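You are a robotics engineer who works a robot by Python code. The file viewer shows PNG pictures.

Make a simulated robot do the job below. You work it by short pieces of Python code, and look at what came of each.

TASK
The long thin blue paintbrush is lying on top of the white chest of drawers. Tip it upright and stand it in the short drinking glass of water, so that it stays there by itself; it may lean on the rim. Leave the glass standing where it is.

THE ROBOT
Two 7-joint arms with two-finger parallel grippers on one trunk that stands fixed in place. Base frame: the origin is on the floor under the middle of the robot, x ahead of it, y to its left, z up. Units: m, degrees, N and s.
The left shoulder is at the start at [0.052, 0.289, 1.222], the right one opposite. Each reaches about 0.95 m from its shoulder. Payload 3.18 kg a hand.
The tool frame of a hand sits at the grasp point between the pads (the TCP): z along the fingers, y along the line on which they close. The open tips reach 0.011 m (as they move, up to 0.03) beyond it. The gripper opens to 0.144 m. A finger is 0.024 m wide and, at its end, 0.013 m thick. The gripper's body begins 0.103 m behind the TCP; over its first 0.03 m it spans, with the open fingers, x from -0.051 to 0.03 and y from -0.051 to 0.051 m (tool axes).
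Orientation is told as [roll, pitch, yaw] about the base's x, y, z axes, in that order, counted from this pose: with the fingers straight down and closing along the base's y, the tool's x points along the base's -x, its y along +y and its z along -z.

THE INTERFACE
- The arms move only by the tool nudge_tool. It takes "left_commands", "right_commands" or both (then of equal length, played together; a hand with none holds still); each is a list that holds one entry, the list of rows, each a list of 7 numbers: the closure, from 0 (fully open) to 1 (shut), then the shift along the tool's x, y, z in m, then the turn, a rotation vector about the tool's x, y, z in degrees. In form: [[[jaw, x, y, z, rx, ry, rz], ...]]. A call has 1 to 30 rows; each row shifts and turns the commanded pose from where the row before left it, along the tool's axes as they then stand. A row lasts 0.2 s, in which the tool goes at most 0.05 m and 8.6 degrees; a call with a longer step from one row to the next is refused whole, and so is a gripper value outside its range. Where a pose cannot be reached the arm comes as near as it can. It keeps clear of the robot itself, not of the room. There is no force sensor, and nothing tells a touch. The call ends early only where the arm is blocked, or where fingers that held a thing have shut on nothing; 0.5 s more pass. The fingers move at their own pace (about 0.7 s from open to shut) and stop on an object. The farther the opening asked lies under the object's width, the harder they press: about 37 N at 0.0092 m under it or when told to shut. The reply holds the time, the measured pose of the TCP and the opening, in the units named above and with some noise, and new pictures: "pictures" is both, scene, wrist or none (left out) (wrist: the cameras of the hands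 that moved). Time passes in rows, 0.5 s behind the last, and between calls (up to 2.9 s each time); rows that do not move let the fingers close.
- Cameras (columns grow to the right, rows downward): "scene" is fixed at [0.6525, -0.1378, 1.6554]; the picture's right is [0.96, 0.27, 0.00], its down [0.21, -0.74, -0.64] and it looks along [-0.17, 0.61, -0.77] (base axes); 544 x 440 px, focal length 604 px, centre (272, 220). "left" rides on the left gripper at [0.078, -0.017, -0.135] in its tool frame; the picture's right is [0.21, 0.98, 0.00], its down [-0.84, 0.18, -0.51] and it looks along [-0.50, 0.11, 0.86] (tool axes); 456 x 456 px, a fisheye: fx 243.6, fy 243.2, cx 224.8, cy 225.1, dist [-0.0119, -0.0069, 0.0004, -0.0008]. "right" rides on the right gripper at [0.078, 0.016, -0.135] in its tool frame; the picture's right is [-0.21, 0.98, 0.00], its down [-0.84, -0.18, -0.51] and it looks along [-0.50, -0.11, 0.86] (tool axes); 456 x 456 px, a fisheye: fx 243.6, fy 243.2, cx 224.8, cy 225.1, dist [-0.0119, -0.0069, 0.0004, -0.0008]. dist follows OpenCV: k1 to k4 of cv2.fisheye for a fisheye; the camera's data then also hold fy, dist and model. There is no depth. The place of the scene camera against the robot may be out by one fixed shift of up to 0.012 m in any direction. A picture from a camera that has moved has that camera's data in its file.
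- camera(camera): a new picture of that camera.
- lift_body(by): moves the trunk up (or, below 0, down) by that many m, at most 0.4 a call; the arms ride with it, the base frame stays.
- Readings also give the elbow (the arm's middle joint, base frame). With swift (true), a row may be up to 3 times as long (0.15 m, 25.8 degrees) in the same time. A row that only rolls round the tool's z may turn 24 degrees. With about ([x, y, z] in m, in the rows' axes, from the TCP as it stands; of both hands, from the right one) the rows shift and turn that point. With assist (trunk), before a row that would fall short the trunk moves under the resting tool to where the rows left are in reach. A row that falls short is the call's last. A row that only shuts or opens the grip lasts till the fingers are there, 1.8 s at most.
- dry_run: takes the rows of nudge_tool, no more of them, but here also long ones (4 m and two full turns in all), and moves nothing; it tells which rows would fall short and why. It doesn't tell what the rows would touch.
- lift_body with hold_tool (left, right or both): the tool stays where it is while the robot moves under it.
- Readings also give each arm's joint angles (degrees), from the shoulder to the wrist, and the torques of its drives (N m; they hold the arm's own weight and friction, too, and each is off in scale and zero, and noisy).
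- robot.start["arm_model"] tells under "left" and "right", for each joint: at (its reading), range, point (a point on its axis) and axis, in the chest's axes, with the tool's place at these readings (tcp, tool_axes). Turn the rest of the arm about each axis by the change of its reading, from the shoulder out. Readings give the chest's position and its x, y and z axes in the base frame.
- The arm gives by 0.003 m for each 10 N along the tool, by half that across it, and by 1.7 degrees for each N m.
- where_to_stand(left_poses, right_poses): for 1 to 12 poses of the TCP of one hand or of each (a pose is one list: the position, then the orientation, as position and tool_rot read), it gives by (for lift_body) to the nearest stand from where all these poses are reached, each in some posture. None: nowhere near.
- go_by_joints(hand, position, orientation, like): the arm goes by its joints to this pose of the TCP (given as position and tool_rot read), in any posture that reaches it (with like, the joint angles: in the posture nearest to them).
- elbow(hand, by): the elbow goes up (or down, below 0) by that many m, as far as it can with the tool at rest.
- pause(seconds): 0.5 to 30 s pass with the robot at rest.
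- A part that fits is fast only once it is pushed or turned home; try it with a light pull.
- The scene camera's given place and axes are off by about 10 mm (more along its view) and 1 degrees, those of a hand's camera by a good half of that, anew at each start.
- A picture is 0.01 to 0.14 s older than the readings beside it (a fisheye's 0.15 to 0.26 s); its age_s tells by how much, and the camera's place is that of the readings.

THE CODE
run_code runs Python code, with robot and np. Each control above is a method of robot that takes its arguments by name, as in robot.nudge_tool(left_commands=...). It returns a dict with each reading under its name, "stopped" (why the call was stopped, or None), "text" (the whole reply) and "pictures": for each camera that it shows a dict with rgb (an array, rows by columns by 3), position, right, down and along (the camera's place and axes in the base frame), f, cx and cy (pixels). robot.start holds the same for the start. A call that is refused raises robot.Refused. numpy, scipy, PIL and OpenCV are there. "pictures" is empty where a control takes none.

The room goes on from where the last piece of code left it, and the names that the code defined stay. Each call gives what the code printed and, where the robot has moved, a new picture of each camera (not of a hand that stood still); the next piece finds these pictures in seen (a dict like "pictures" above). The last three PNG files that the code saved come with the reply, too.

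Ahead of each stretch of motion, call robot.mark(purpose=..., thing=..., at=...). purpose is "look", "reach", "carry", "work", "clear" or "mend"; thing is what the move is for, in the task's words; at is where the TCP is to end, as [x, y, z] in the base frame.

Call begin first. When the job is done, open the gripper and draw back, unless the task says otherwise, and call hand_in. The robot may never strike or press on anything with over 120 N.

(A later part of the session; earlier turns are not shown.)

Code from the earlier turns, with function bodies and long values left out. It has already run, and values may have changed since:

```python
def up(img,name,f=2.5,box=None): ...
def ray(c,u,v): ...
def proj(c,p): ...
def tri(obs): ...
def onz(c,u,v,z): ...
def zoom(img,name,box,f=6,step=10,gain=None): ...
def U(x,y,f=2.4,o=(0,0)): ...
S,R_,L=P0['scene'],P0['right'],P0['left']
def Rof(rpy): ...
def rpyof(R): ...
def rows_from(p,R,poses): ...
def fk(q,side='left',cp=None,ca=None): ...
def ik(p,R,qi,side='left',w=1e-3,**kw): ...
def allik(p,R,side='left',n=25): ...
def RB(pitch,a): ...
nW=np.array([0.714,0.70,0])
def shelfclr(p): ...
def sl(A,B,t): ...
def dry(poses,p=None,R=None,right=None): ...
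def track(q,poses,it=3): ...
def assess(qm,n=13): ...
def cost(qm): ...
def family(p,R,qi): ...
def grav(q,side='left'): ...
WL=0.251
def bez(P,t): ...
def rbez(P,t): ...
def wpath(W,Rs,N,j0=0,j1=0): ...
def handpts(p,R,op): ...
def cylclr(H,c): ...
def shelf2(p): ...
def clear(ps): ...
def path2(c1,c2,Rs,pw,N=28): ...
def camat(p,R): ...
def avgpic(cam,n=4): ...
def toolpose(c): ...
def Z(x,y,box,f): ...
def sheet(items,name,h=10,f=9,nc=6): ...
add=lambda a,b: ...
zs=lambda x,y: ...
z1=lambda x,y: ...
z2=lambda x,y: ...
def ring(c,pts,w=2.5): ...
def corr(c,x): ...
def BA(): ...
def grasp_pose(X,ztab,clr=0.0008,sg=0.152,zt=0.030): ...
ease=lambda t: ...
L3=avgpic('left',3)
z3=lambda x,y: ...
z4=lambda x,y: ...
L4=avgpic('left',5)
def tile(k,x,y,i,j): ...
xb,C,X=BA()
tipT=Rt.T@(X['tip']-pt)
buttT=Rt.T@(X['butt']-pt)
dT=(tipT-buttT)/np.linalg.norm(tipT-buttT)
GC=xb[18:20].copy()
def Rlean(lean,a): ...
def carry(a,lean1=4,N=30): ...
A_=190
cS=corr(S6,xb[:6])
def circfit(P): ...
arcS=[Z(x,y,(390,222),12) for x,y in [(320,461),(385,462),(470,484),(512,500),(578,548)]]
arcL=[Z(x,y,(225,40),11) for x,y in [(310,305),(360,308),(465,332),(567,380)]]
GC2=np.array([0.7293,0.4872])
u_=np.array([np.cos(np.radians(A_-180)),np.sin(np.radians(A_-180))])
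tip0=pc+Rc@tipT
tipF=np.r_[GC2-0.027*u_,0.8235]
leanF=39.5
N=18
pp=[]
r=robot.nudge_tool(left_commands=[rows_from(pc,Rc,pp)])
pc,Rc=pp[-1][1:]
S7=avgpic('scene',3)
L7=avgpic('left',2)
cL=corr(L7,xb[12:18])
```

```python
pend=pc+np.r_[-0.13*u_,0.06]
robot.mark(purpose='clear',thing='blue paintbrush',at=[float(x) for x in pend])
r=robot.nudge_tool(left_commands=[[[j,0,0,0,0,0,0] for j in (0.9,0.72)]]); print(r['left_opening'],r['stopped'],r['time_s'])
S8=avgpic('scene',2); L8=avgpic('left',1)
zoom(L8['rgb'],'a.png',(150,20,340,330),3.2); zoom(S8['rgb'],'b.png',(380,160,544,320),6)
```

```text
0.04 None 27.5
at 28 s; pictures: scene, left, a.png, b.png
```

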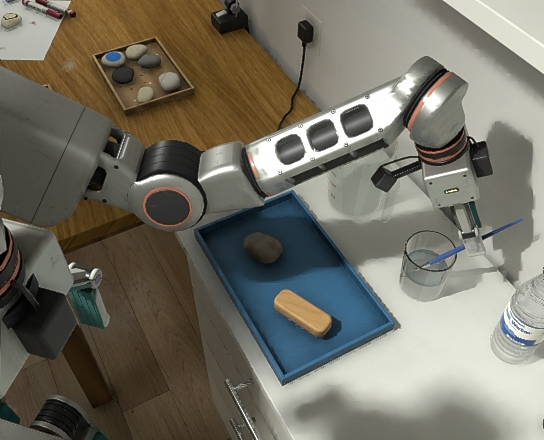

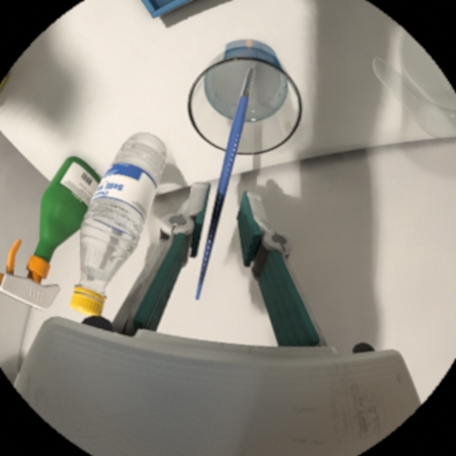

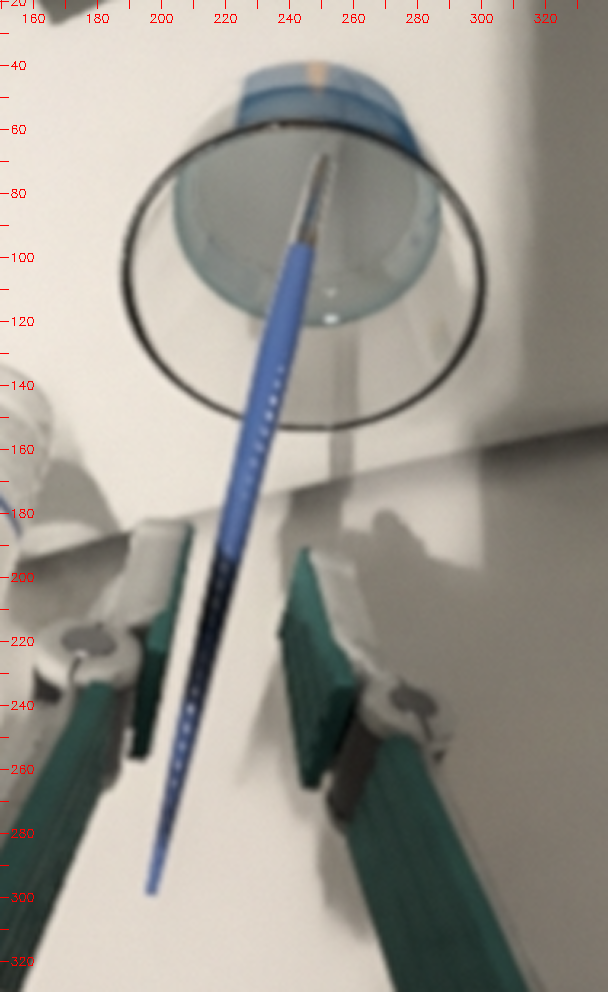

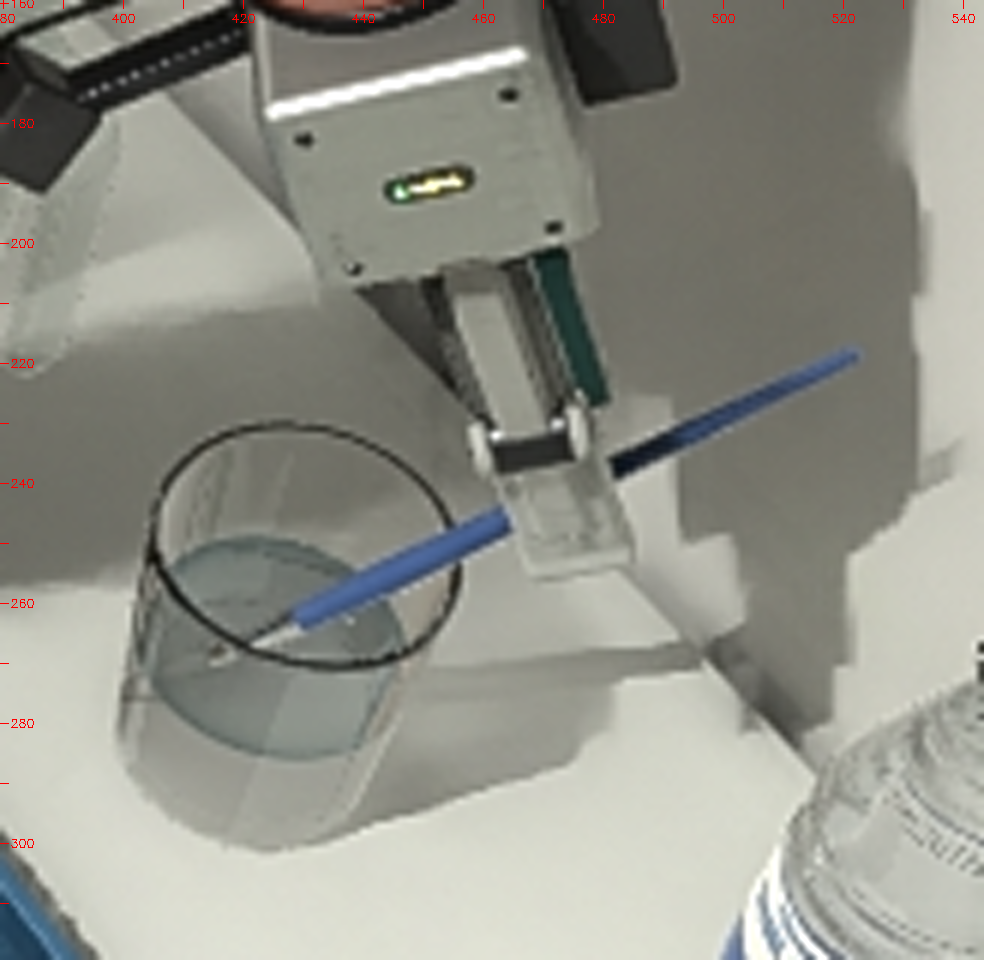

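```python
pend=pc+np.r_[-0.15*u_,0.06]+[0,-0.025,0]; Re=Rlean(28,A_)
N=10
pp=[(0.72*(1-ease(t)),bez([pc,pc+np.r_[-0.05*u_,0.04],pend],ease(t)),sl(Rc,Re,ease(t))) for t in np.arange(1,N+1)/N]
print(clear(pp),np.array([p-WL*R[:,2] for j,p,R in pp])[:,2].max()); d_=dry(pp,pc,Rc); assert d_.startswith('every'),d_
assert np.array([p-WL*R[:,2] for j,p,R in pp])[:,2].max()<1.23
robot.mark(purpose='clear',thing='blue paintbrush',at=[float(x) for x in pend])
r=robot.nudge_tool(left_commands=[rows_from(pc,Rc,pp)]); print(r['text']); pc,Rc=pp[-1][1:]
S9=avgpic('scene',3); L9=avgpic('left',2); R9=avgpic('right',1)
up(L9['rgb'],'a.png',2.2); zoom(S9['rgb'],'b.png',(380,160,544,320),6)
up(np.vstack([np.hstack([S['rgb'],S9['rgb']]),np.pad(np.hstack([R_['rgb'],R9['rgb']]),((0,0),(0,176),(0,0)))]),'c.png',1.3)
```

```text
{'jug': 0.067, 'jugh': 0.072, 'glass': 0.037, 'bottle': 0.074, 'green': 0.193, 'shelf': [0.049, 0.052, 0.057, 0.065, 0.076], 'zmin': 0.924} 1.2144055624570633
time_s: 29.9
left_position: [0.6256, 0.444, 1.0123]
left_tool_rot: [0.2, -37.1, 10.1]
left_opening: 0.144
left_joint angles: [34.3, 13.6, 11.1, 112.3, 131.9, 143.3, 124.0]
left_joint torques: [18.24, 6.0, 0.06, 8.22, -0.03, -0.54, 0.2]
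left_elbow: [0.271, 0.3816, 0.9463]
right_position: [0.4188, 0.0233, 1.1658]
right_tool_rot: [-0.1, 0.1, 0.0]
right_opening: 0.1441
right_joint angles: [114.7, 8.3, -85.8, 95.3, -104.5, 116.8, -130.1]
right_joint torques: [13.54, 2.53, 6.62, -5.99, -0.03, 0.02, 0.02]
right_elbow: [0.385, -0.3135, 1.3729]
left joints allow a turn about the tool's z of: [330.0, -60.0]
trunk travel left (down, up): [-0.302, 0.067]
chest position: [0.0308, 0.0004, 1.2211]
chest axes: [[0.9999, 0.0, -0.0109], [0.0, 1.0, 0.0], [0.0109, 0.0, 0.9999]]
at 30 s; pictures: scene, left, a.png, b.png, c.png
```

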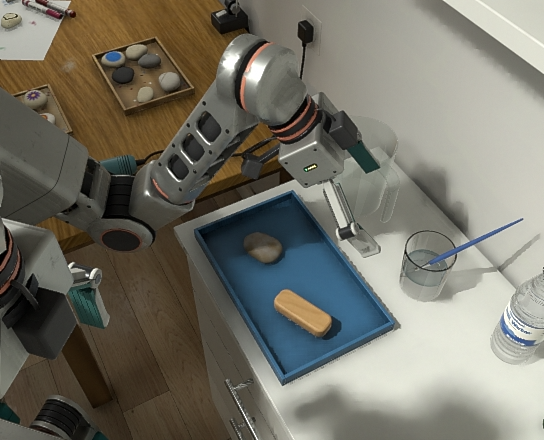

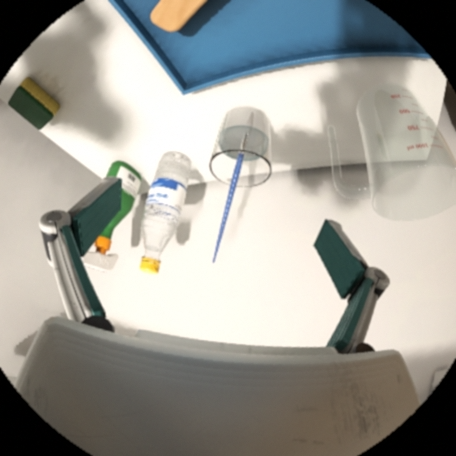

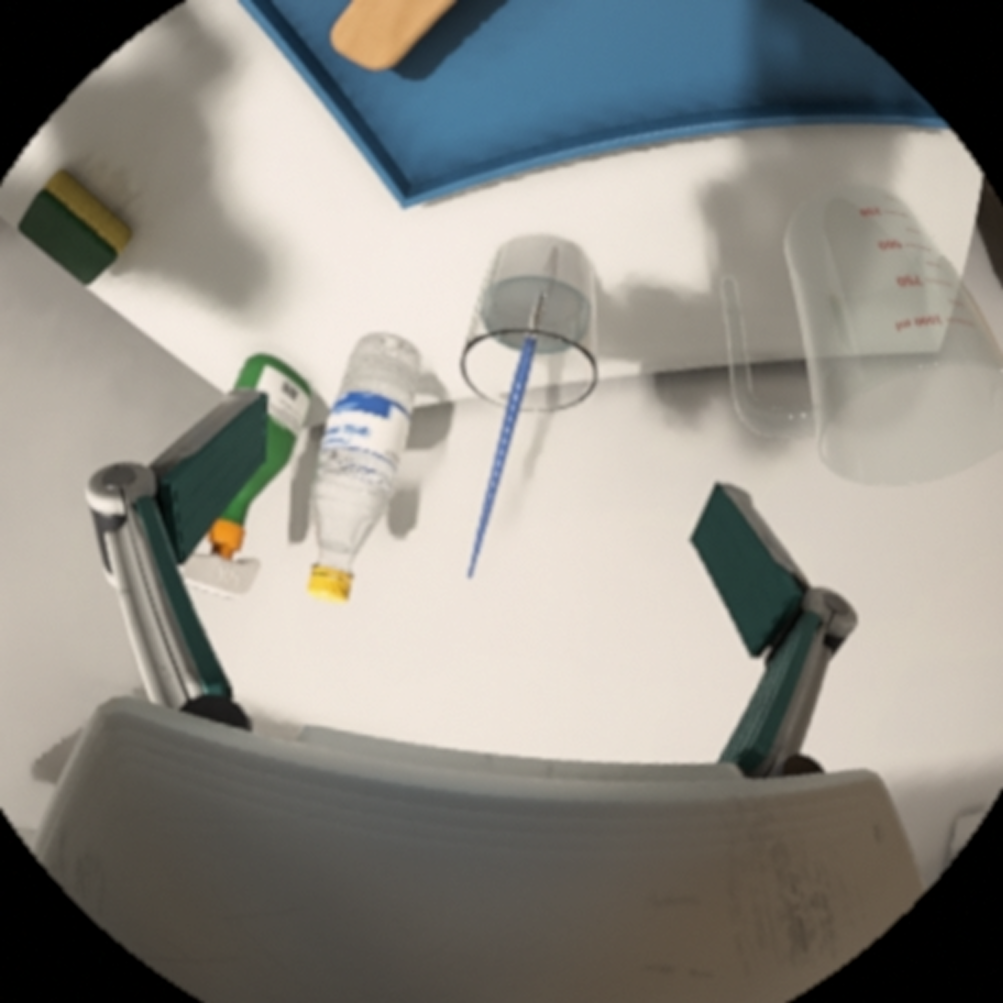

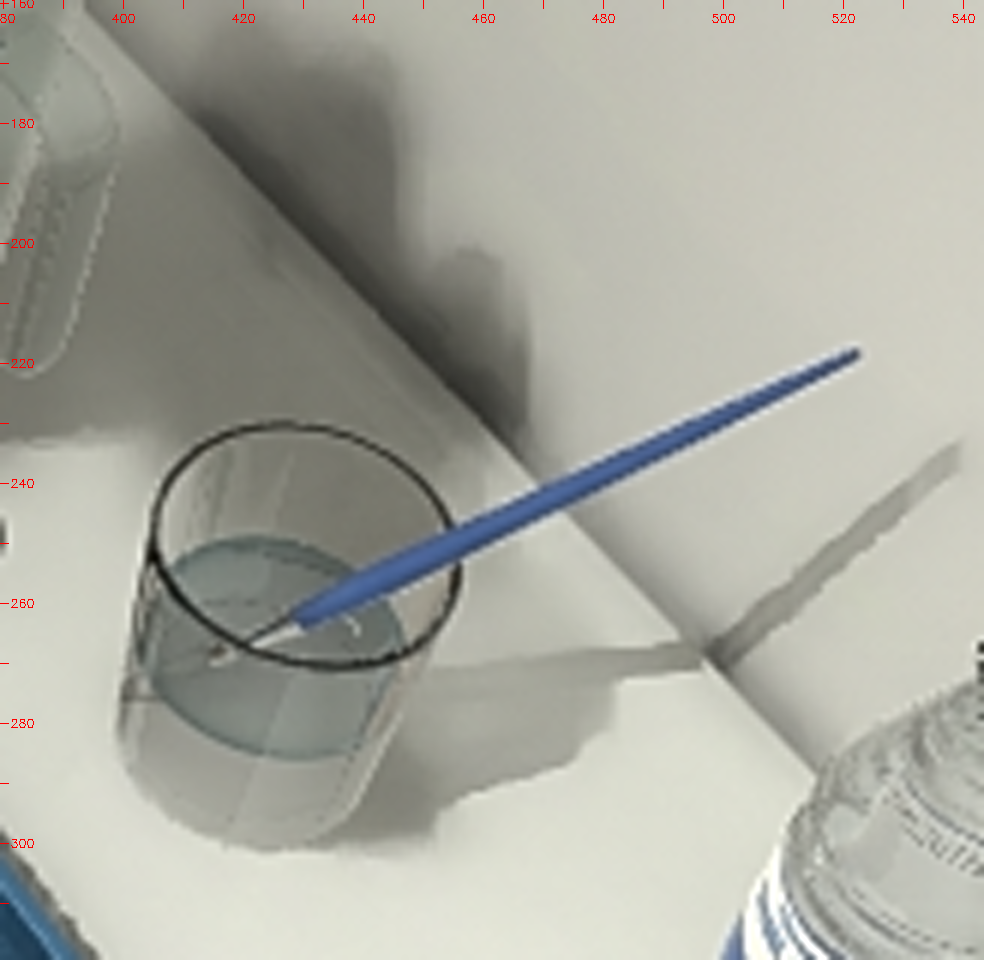

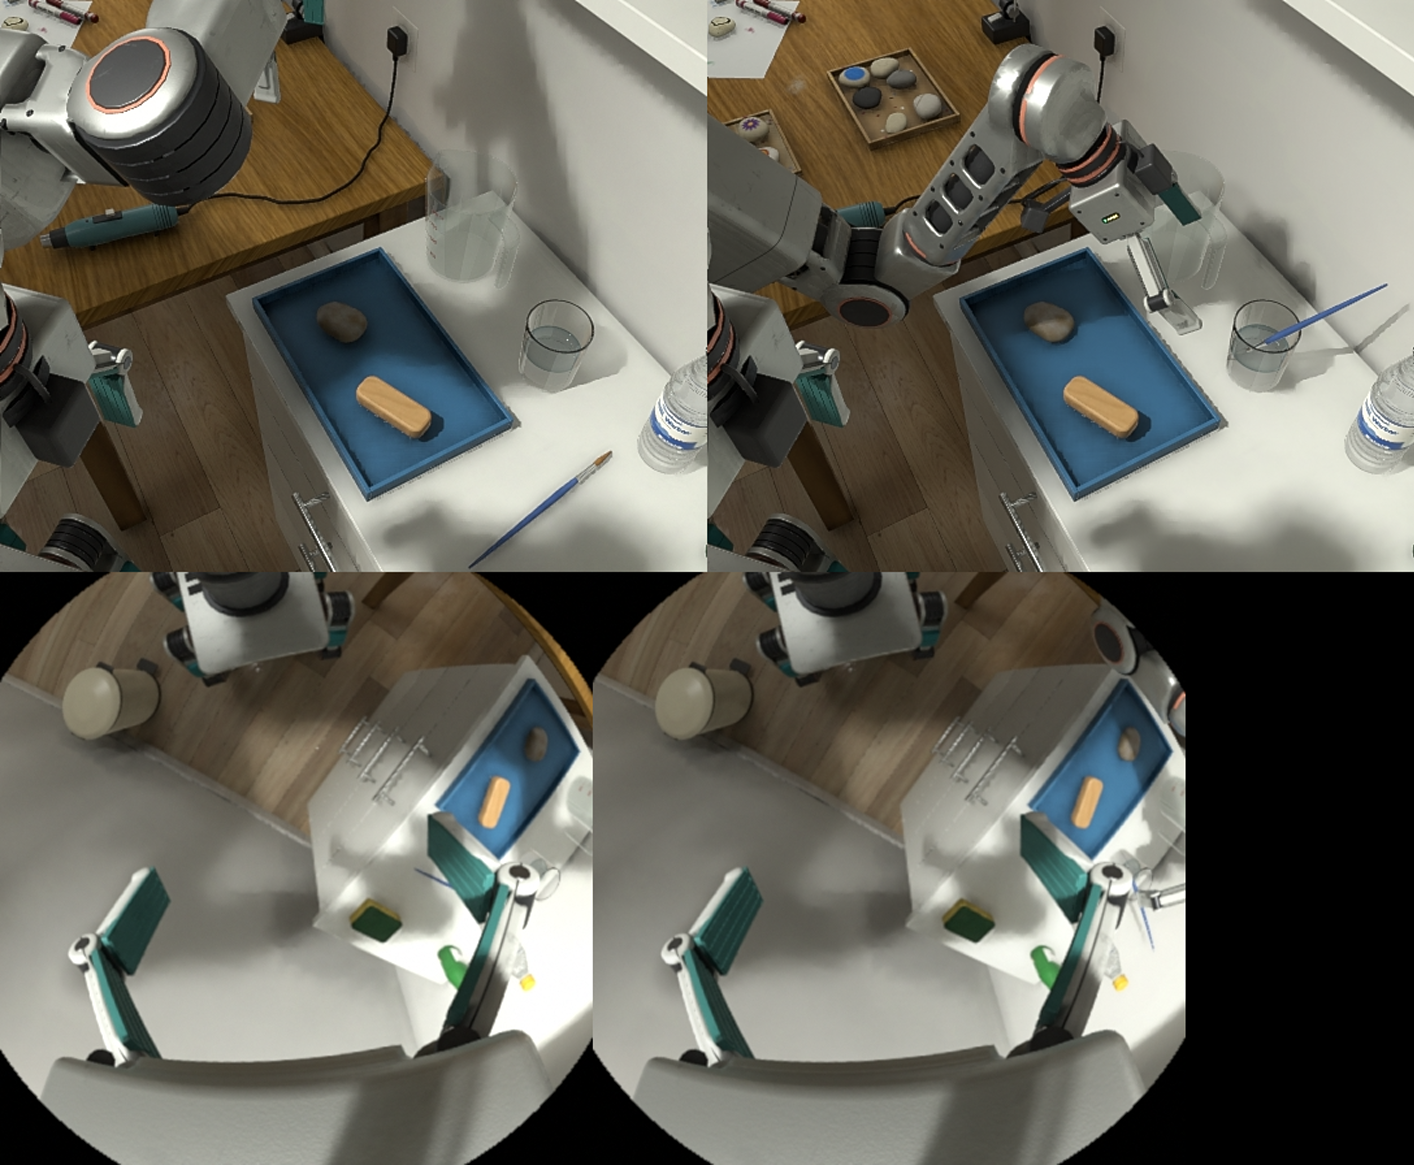

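Request:
hand_in()

```text
Handed in.
```

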